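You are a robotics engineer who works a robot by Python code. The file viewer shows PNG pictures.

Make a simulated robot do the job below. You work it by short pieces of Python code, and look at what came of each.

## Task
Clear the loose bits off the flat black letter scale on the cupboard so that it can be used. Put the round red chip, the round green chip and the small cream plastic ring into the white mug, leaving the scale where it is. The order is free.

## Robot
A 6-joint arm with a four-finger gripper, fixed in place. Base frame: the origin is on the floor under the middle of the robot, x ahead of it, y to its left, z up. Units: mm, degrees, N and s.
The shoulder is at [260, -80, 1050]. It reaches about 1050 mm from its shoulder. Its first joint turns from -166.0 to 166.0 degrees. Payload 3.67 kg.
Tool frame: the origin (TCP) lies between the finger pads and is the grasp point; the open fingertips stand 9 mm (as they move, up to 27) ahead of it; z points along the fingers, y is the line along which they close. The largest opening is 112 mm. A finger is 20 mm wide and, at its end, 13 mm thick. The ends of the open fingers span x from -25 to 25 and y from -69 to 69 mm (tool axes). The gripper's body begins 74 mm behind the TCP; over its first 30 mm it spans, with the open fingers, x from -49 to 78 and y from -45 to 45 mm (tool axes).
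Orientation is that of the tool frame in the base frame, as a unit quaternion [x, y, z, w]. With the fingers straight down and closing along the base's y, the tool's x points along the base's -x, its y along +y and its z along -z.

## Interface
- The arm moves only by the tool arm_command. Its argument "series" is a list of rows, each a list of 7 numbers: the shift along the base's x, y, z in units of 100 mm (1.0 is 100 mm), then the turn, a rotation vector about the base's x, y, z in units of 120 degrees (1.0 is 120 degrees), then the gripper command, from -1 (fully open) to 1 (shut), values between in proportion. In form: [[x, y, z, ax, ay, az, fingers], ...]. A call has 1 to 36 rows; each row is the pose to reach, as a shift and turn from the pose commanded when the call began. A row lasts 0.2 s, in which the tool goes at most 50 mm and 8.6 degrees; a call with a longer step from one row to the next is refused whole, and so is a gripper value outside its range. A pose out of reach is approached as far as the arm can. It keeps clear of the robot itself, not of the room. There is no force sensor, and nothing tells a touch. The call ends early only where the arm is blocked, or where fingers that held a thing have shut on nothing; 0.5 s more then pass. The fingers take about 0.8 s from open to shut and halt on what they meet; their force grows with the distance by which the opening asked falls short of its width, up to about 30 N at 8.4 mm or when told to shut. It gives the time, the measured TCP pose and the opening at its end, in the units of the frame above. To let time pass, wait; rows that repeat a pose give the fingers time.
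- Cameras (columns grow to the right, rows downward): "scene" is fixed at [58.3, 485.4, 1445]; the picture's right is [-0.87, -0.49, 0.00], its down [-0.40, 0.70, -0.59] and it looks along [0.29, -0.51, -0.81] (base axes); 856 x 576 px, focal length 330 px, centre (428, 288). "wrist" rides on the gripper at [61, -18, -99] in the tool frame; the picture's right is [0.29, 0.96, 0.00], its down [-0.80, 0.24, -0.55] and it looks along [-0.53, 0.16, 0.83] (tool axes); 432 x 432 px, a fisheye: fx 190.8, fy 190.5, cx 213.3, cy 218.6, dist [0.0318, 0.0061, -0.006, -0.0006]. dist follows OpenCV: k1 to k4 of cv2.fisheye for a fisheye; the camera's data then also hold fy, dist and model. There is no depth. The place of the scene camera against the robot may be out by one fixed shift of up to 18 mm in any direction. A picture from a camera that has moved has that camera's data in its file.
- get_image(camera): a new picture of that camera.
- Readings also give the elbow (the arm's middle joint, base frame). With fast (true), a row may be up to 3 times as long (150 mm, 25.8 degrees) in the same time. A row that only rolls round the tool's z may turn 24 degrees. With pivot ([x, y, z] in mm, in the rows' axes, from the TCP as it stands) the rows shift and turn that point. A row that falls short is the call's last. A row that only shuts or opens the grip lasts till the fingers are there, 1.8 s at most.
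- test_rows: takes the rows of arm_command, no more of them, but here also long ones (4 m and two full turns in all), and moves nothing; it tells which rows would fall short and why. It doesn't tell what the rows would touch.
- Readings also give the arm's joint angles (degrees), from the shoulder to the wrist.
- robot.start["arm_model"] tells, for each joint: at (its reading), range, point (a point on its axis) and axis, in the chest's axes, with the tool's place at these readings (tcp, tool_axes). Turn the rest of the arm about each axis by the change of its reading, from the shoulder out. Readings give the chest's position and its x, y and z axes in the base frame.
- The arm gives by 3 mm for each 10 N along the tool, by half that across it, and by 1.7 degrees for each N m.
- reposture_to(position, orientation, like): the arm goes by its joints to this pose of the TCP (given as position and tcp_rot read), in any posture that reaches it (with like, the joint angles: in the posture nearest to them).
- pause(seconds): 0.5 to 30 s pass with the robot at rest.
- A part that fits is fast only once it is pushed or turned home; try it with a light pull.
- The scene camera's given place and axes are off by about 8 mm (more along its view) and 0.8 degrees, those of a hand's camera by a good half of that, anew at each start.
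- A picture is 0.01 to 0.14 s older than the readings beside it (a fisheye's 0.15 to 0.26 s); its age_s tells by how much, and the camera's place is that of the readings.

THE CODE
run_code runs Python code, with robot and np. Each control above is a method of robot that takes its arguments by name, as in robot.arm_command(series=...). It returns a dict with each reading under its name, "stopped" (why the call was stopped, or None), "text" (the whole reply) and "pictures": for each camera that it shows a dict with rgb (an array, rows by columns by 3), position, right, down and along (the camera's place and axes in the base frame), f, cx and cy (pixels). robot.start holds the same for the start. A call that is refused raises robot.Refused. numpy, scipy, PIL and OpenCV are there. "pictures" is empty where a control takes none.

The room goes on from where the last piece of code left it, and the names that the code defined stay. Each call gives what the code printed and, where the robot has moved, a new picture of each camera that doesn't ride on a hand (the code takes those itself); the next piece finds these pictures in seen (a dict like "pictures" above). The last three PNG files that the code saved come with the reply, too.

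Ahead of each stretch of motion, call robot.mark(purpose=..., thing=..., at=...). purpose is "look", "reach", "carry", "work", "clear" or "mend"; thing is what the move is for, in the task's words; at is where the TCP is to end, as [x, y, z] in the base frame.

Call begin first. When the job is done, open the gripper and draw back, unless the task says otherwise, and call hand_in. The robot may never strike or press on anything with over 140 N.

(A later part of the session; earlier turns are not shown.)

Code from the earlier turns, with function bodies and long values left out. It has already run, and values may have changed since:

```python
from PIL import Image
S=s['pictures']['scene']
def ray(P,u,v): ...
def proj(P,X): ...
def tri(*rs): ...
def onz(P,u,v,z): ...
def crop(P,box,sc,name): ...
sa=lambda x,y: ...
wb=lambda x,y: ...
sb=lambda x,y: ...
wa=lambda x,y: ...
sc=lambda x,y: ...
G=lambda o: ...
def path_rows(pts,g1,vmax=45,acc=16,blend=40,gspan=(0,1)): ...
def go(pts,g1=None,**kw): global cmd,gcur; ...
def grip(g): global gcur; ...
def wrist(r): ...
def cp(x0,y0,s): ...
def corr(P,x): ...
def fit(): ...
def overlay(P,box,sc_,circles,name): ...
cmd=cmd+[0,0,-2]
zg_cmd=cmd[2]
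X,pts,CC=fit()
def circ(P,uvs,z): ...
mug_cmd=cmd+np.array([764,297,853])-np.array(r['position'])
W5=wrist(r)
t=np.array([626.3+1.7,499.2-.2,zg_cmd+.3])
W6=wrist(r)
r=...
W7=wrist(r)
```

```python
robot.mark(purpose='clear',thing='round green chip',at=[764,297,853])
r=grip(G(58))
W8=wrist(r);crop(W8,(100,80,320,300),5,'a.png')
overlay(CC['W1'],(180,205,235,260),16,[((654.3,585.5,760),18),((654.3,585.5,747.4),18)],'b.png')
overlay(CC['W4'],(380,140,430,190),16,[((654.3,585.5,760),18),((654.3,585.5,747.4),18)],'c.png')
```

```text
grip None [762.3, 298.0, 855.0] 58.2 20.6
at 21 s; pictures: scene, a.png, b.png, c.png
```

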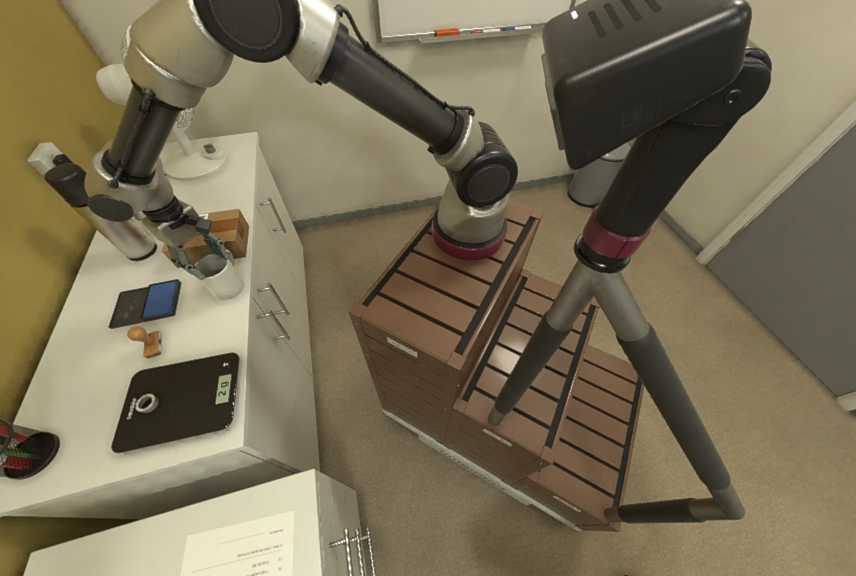

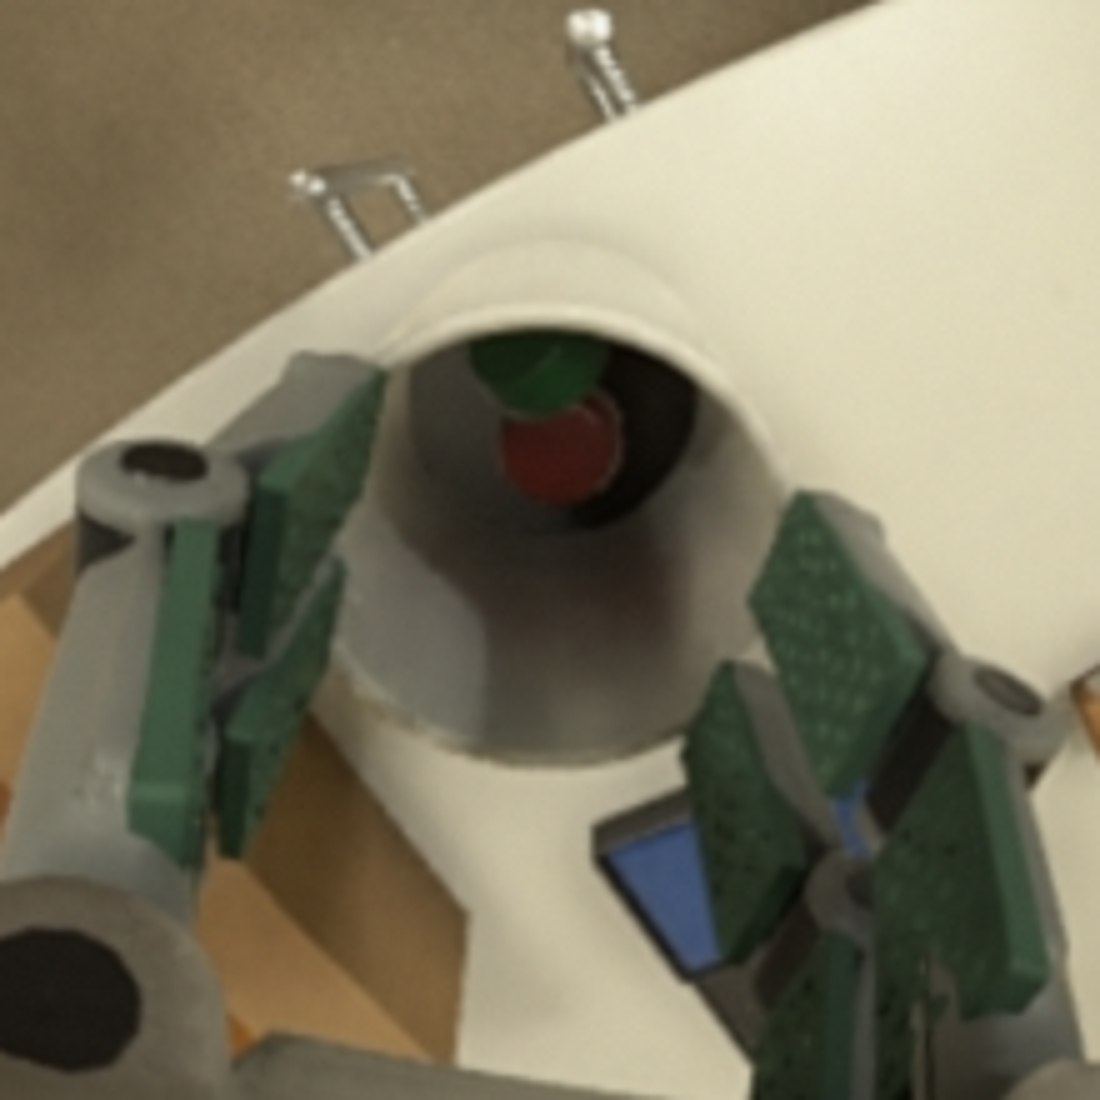

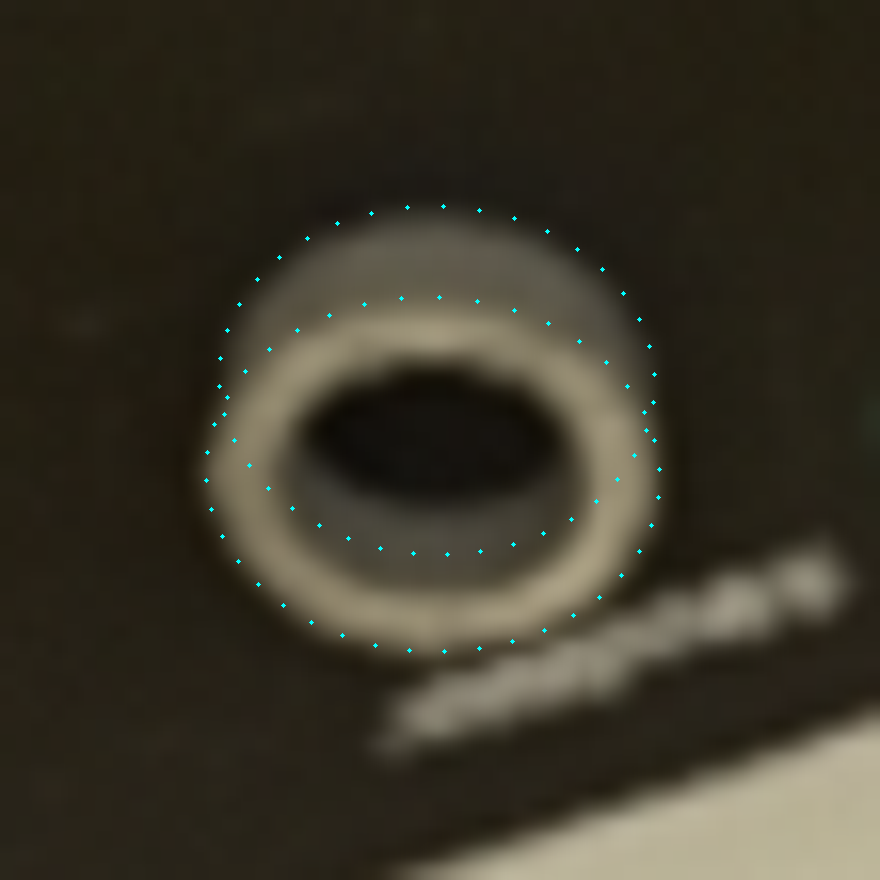

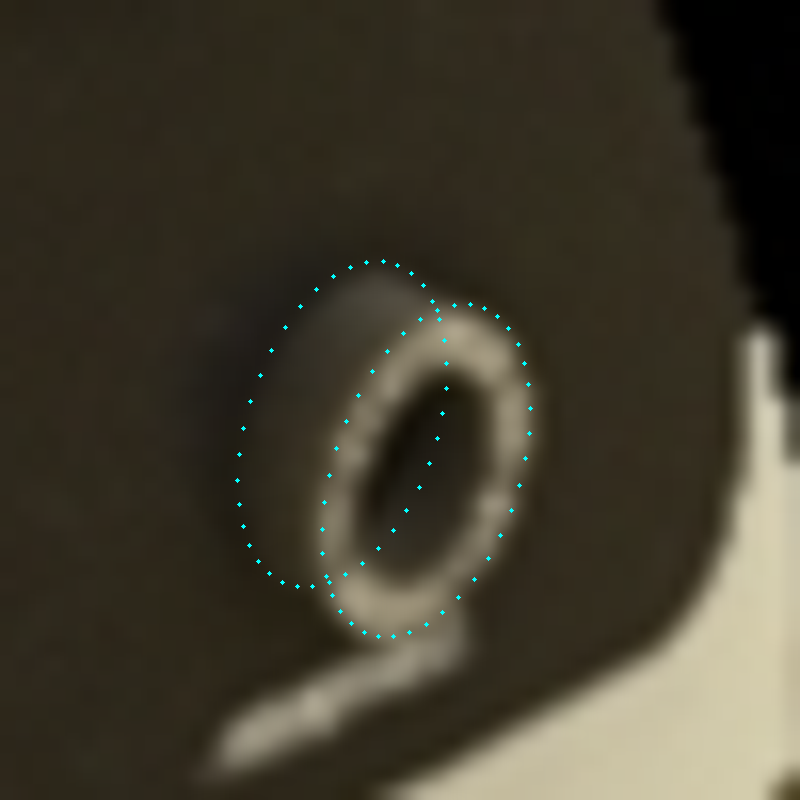

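```python
print('pen holder',onz(CC['S'],38,455,727))
robot.mark(purpose='reach',thing='small cream plastic ring',at=[655,585.5,777])
t=np.array([655+1.5,585.5-.2,zg_cmd+.3])
r=go([[cmd[0],cmd[1],880],[t[0],t[1],875],t],blend=60,acc=13)
W9=wrist(r);crop(W9,(60,60,320,300),5,'a.png')
```

```text
pen holder [766.5 754.  727. ]
13 rows None [653.5, 584.5, 776.3] [0.0, 1.0, -0.002, -0.003] 58.2 24.0
at 24 s; pictures: scene, a.png
```

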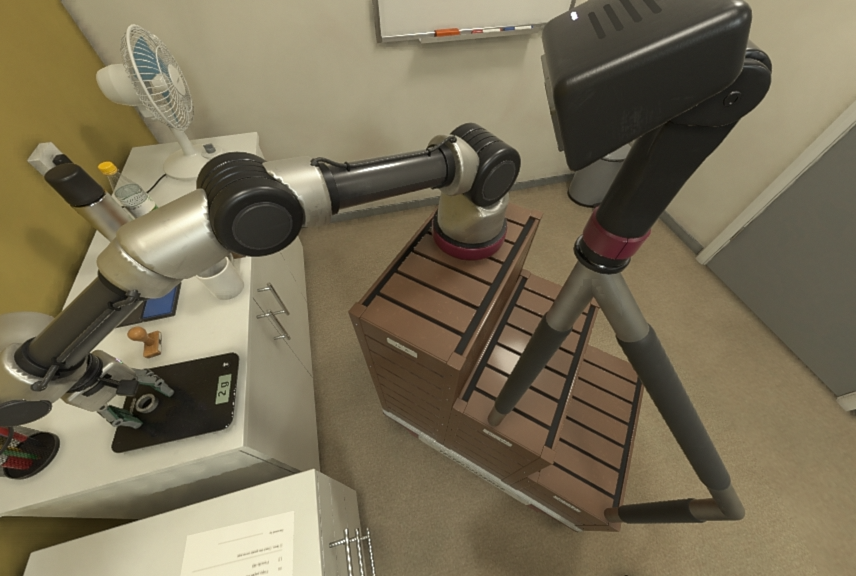

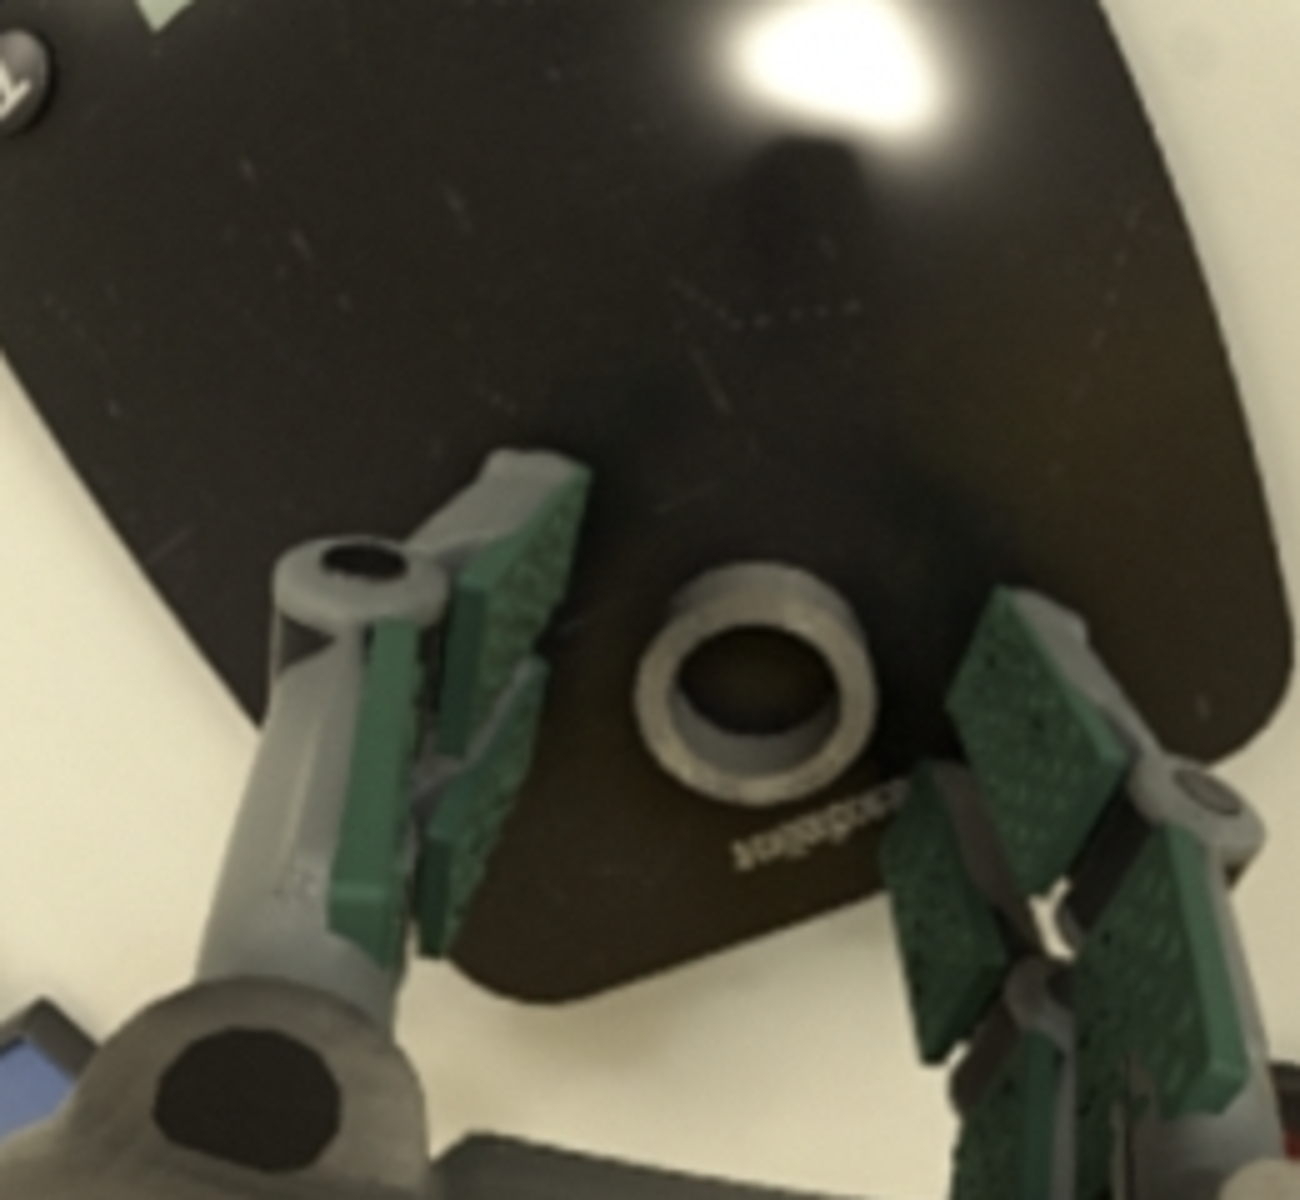

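```python
r=grip(G(28))
if 30<r['opening']<38:
    robot.mark(purpose='carry',thing='small cream plastic ring',at=[764,297,853])
    r=go([[cmd[0],cmd[1],890],[mug_cmd[0],mug_cmd[1],892],mug_cmd],blend=70,acc=14)
W10=wrist(r);crop(W10,(100,80,320,300),5,'a.png')
```

```text
grip None [654.6, 584.8, 776.7] 32.8 25.1
13 rows None [763.4, 296.3, 854.8] [0.0, 1.0, -0.001, 0.001] 32.8 28.2
at 28 s; pictures: scene, a.png
```

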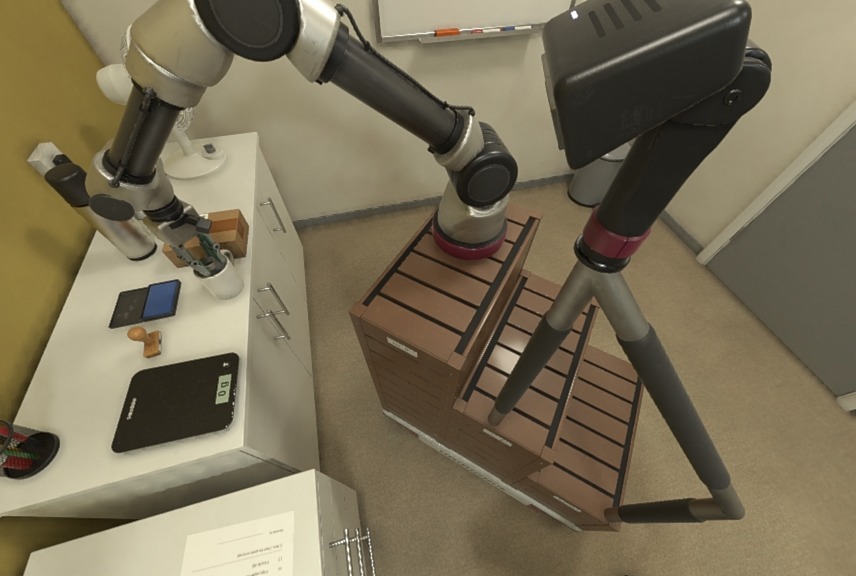

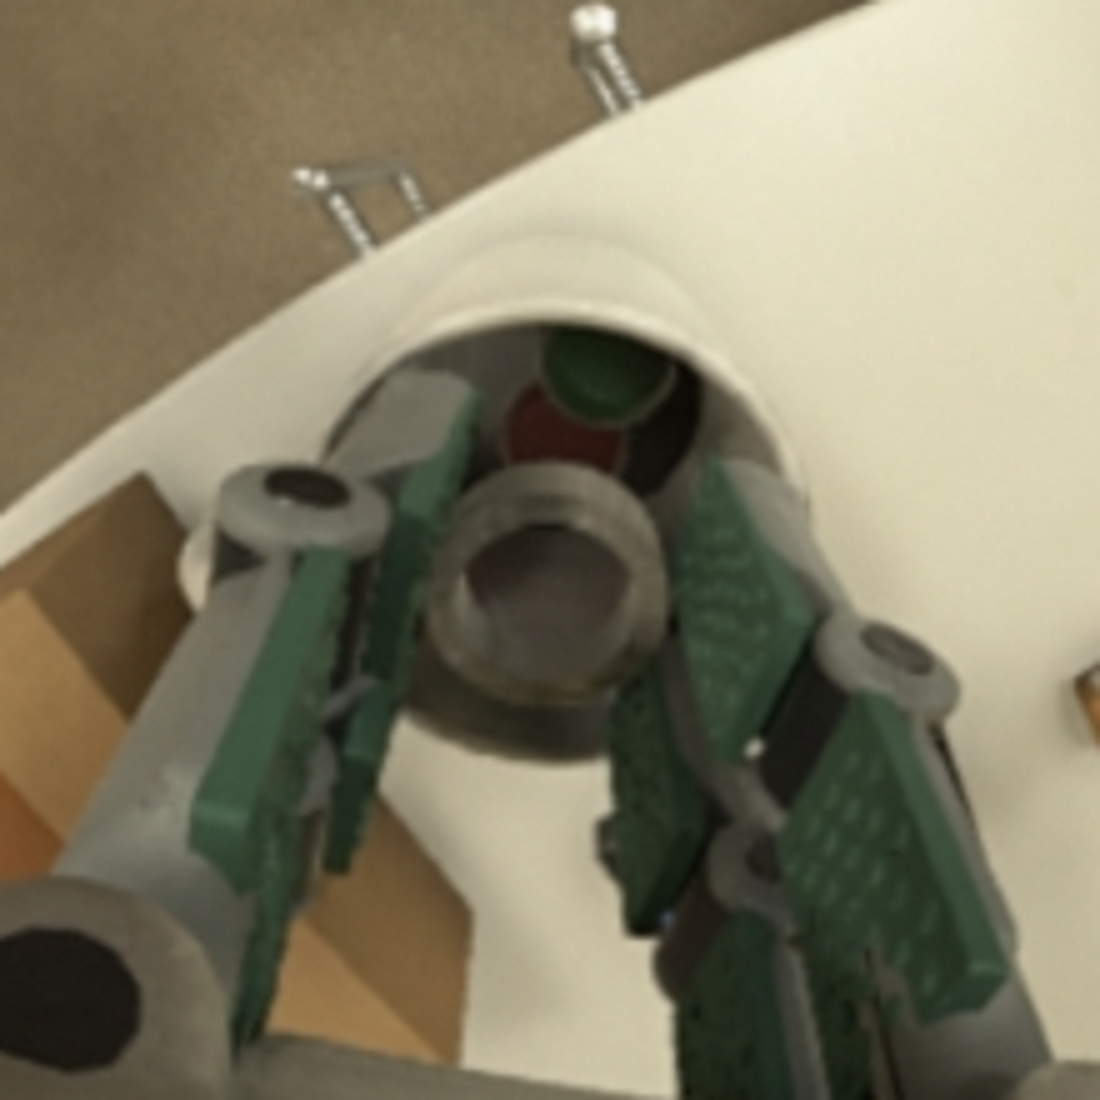

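```python
robot.mark(purpose='clear',thing='small cream plastic ring',at=[764,297,853])
r=grip(G(58))
W11=wrist(r);crop(W11,(100,80,320,300),5,'a.png')
```

```text
grip None [763.4, 296.6, 854.7] 57.9 29.0
at 29 s; pictures: scene, a.png
```

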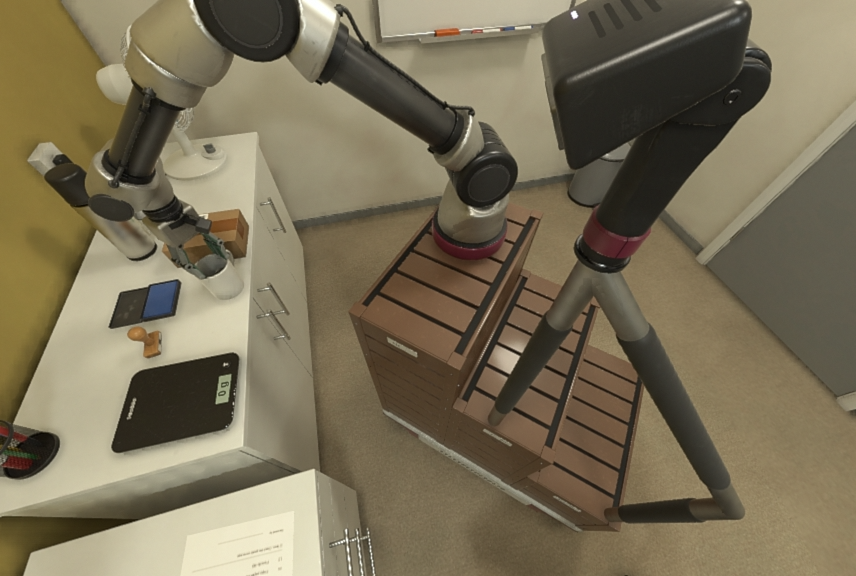

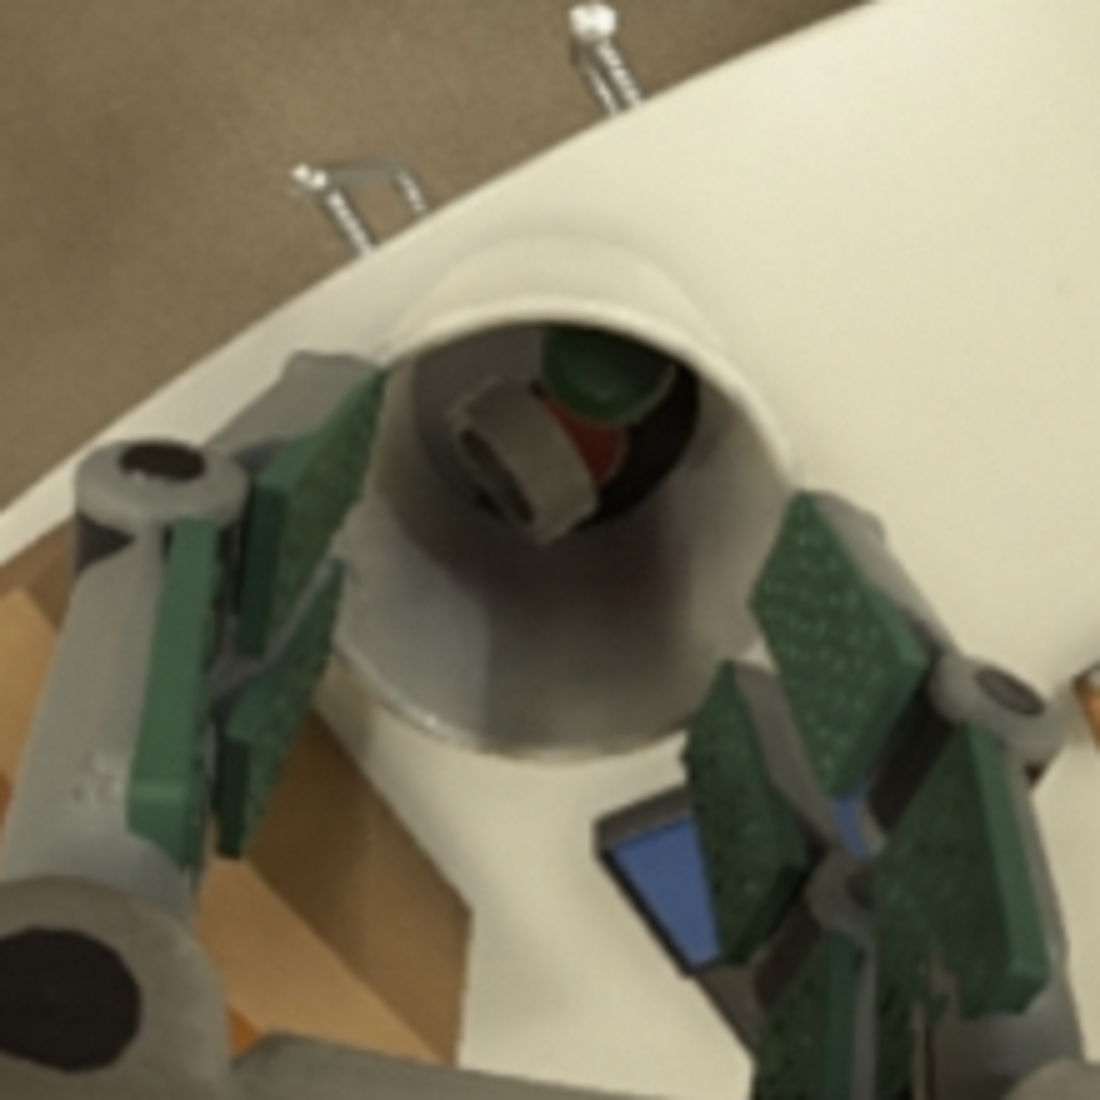

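```python
robot.mark(purpose='clear',thing='white mug',at=[755,292,990])
r=go([[756,292,990]],-1.0,gspan=(.05,.8))
W12=wrist(r);crop(W12,(150,100,280,230),7,'a.png')
Sf=robot.get_image(camera='scene')['pictures']['scene']
Image.fromarray(np.hstack([S['rgb'][120:500,0:300],Sf['rgb'][120:500,0:300]])).resize((1500,950),Image.BICUBIC).save('b.png')
```

```text
6 rows None [755.0, 291.9, 992.6] [-0.001, 1.0, -0.001, 0.001] 111.5 30.7
at 31 s; pictures: scene, a.png, b.png
```

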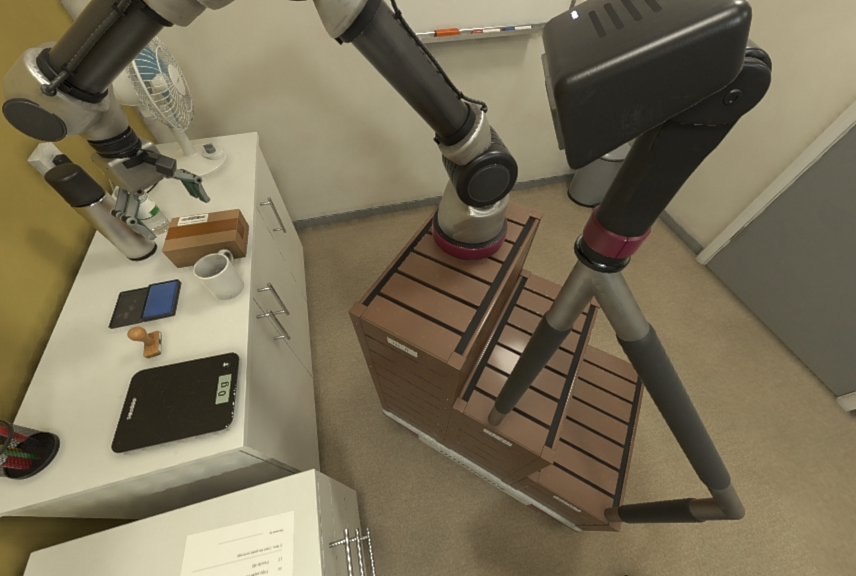

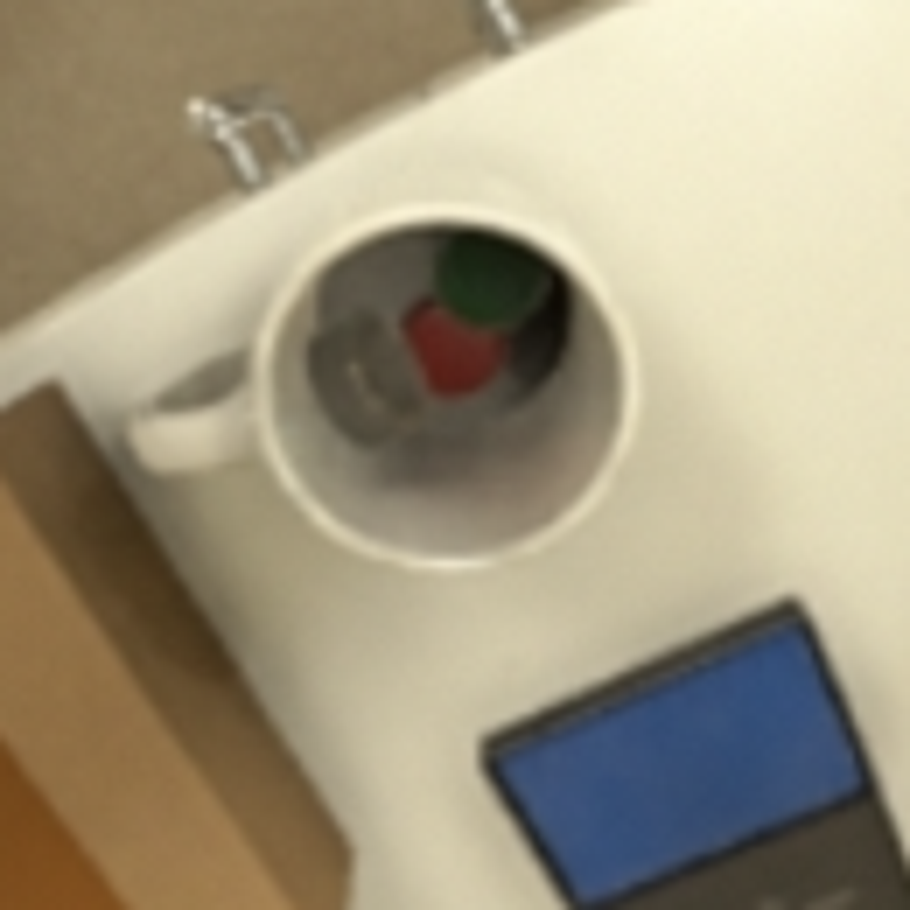

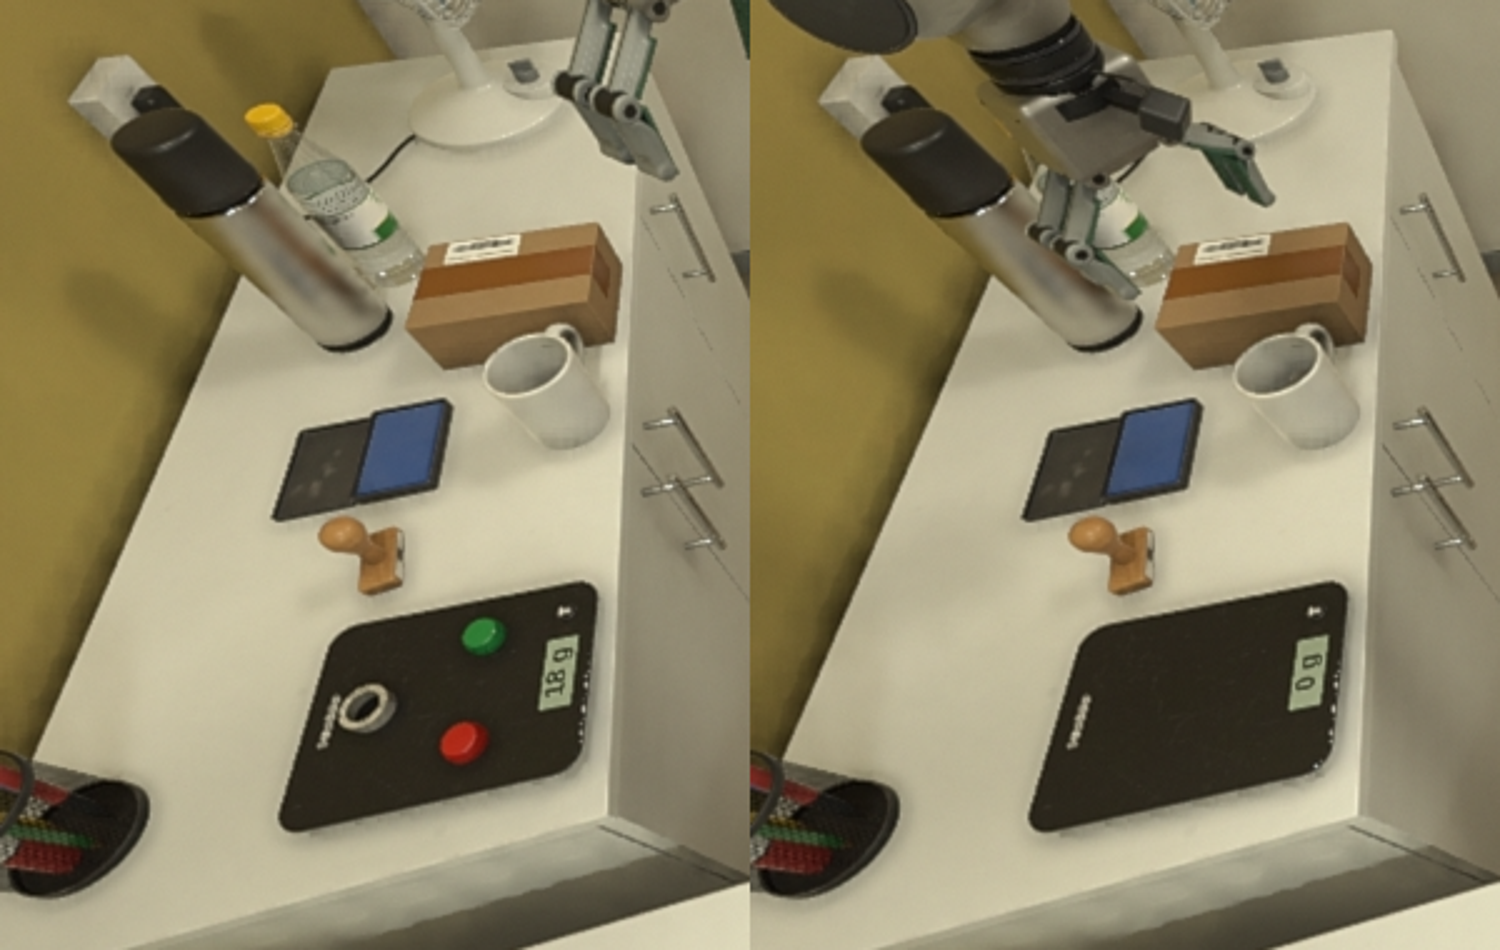

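Request:
hand_in()

```text
Handed in.
```

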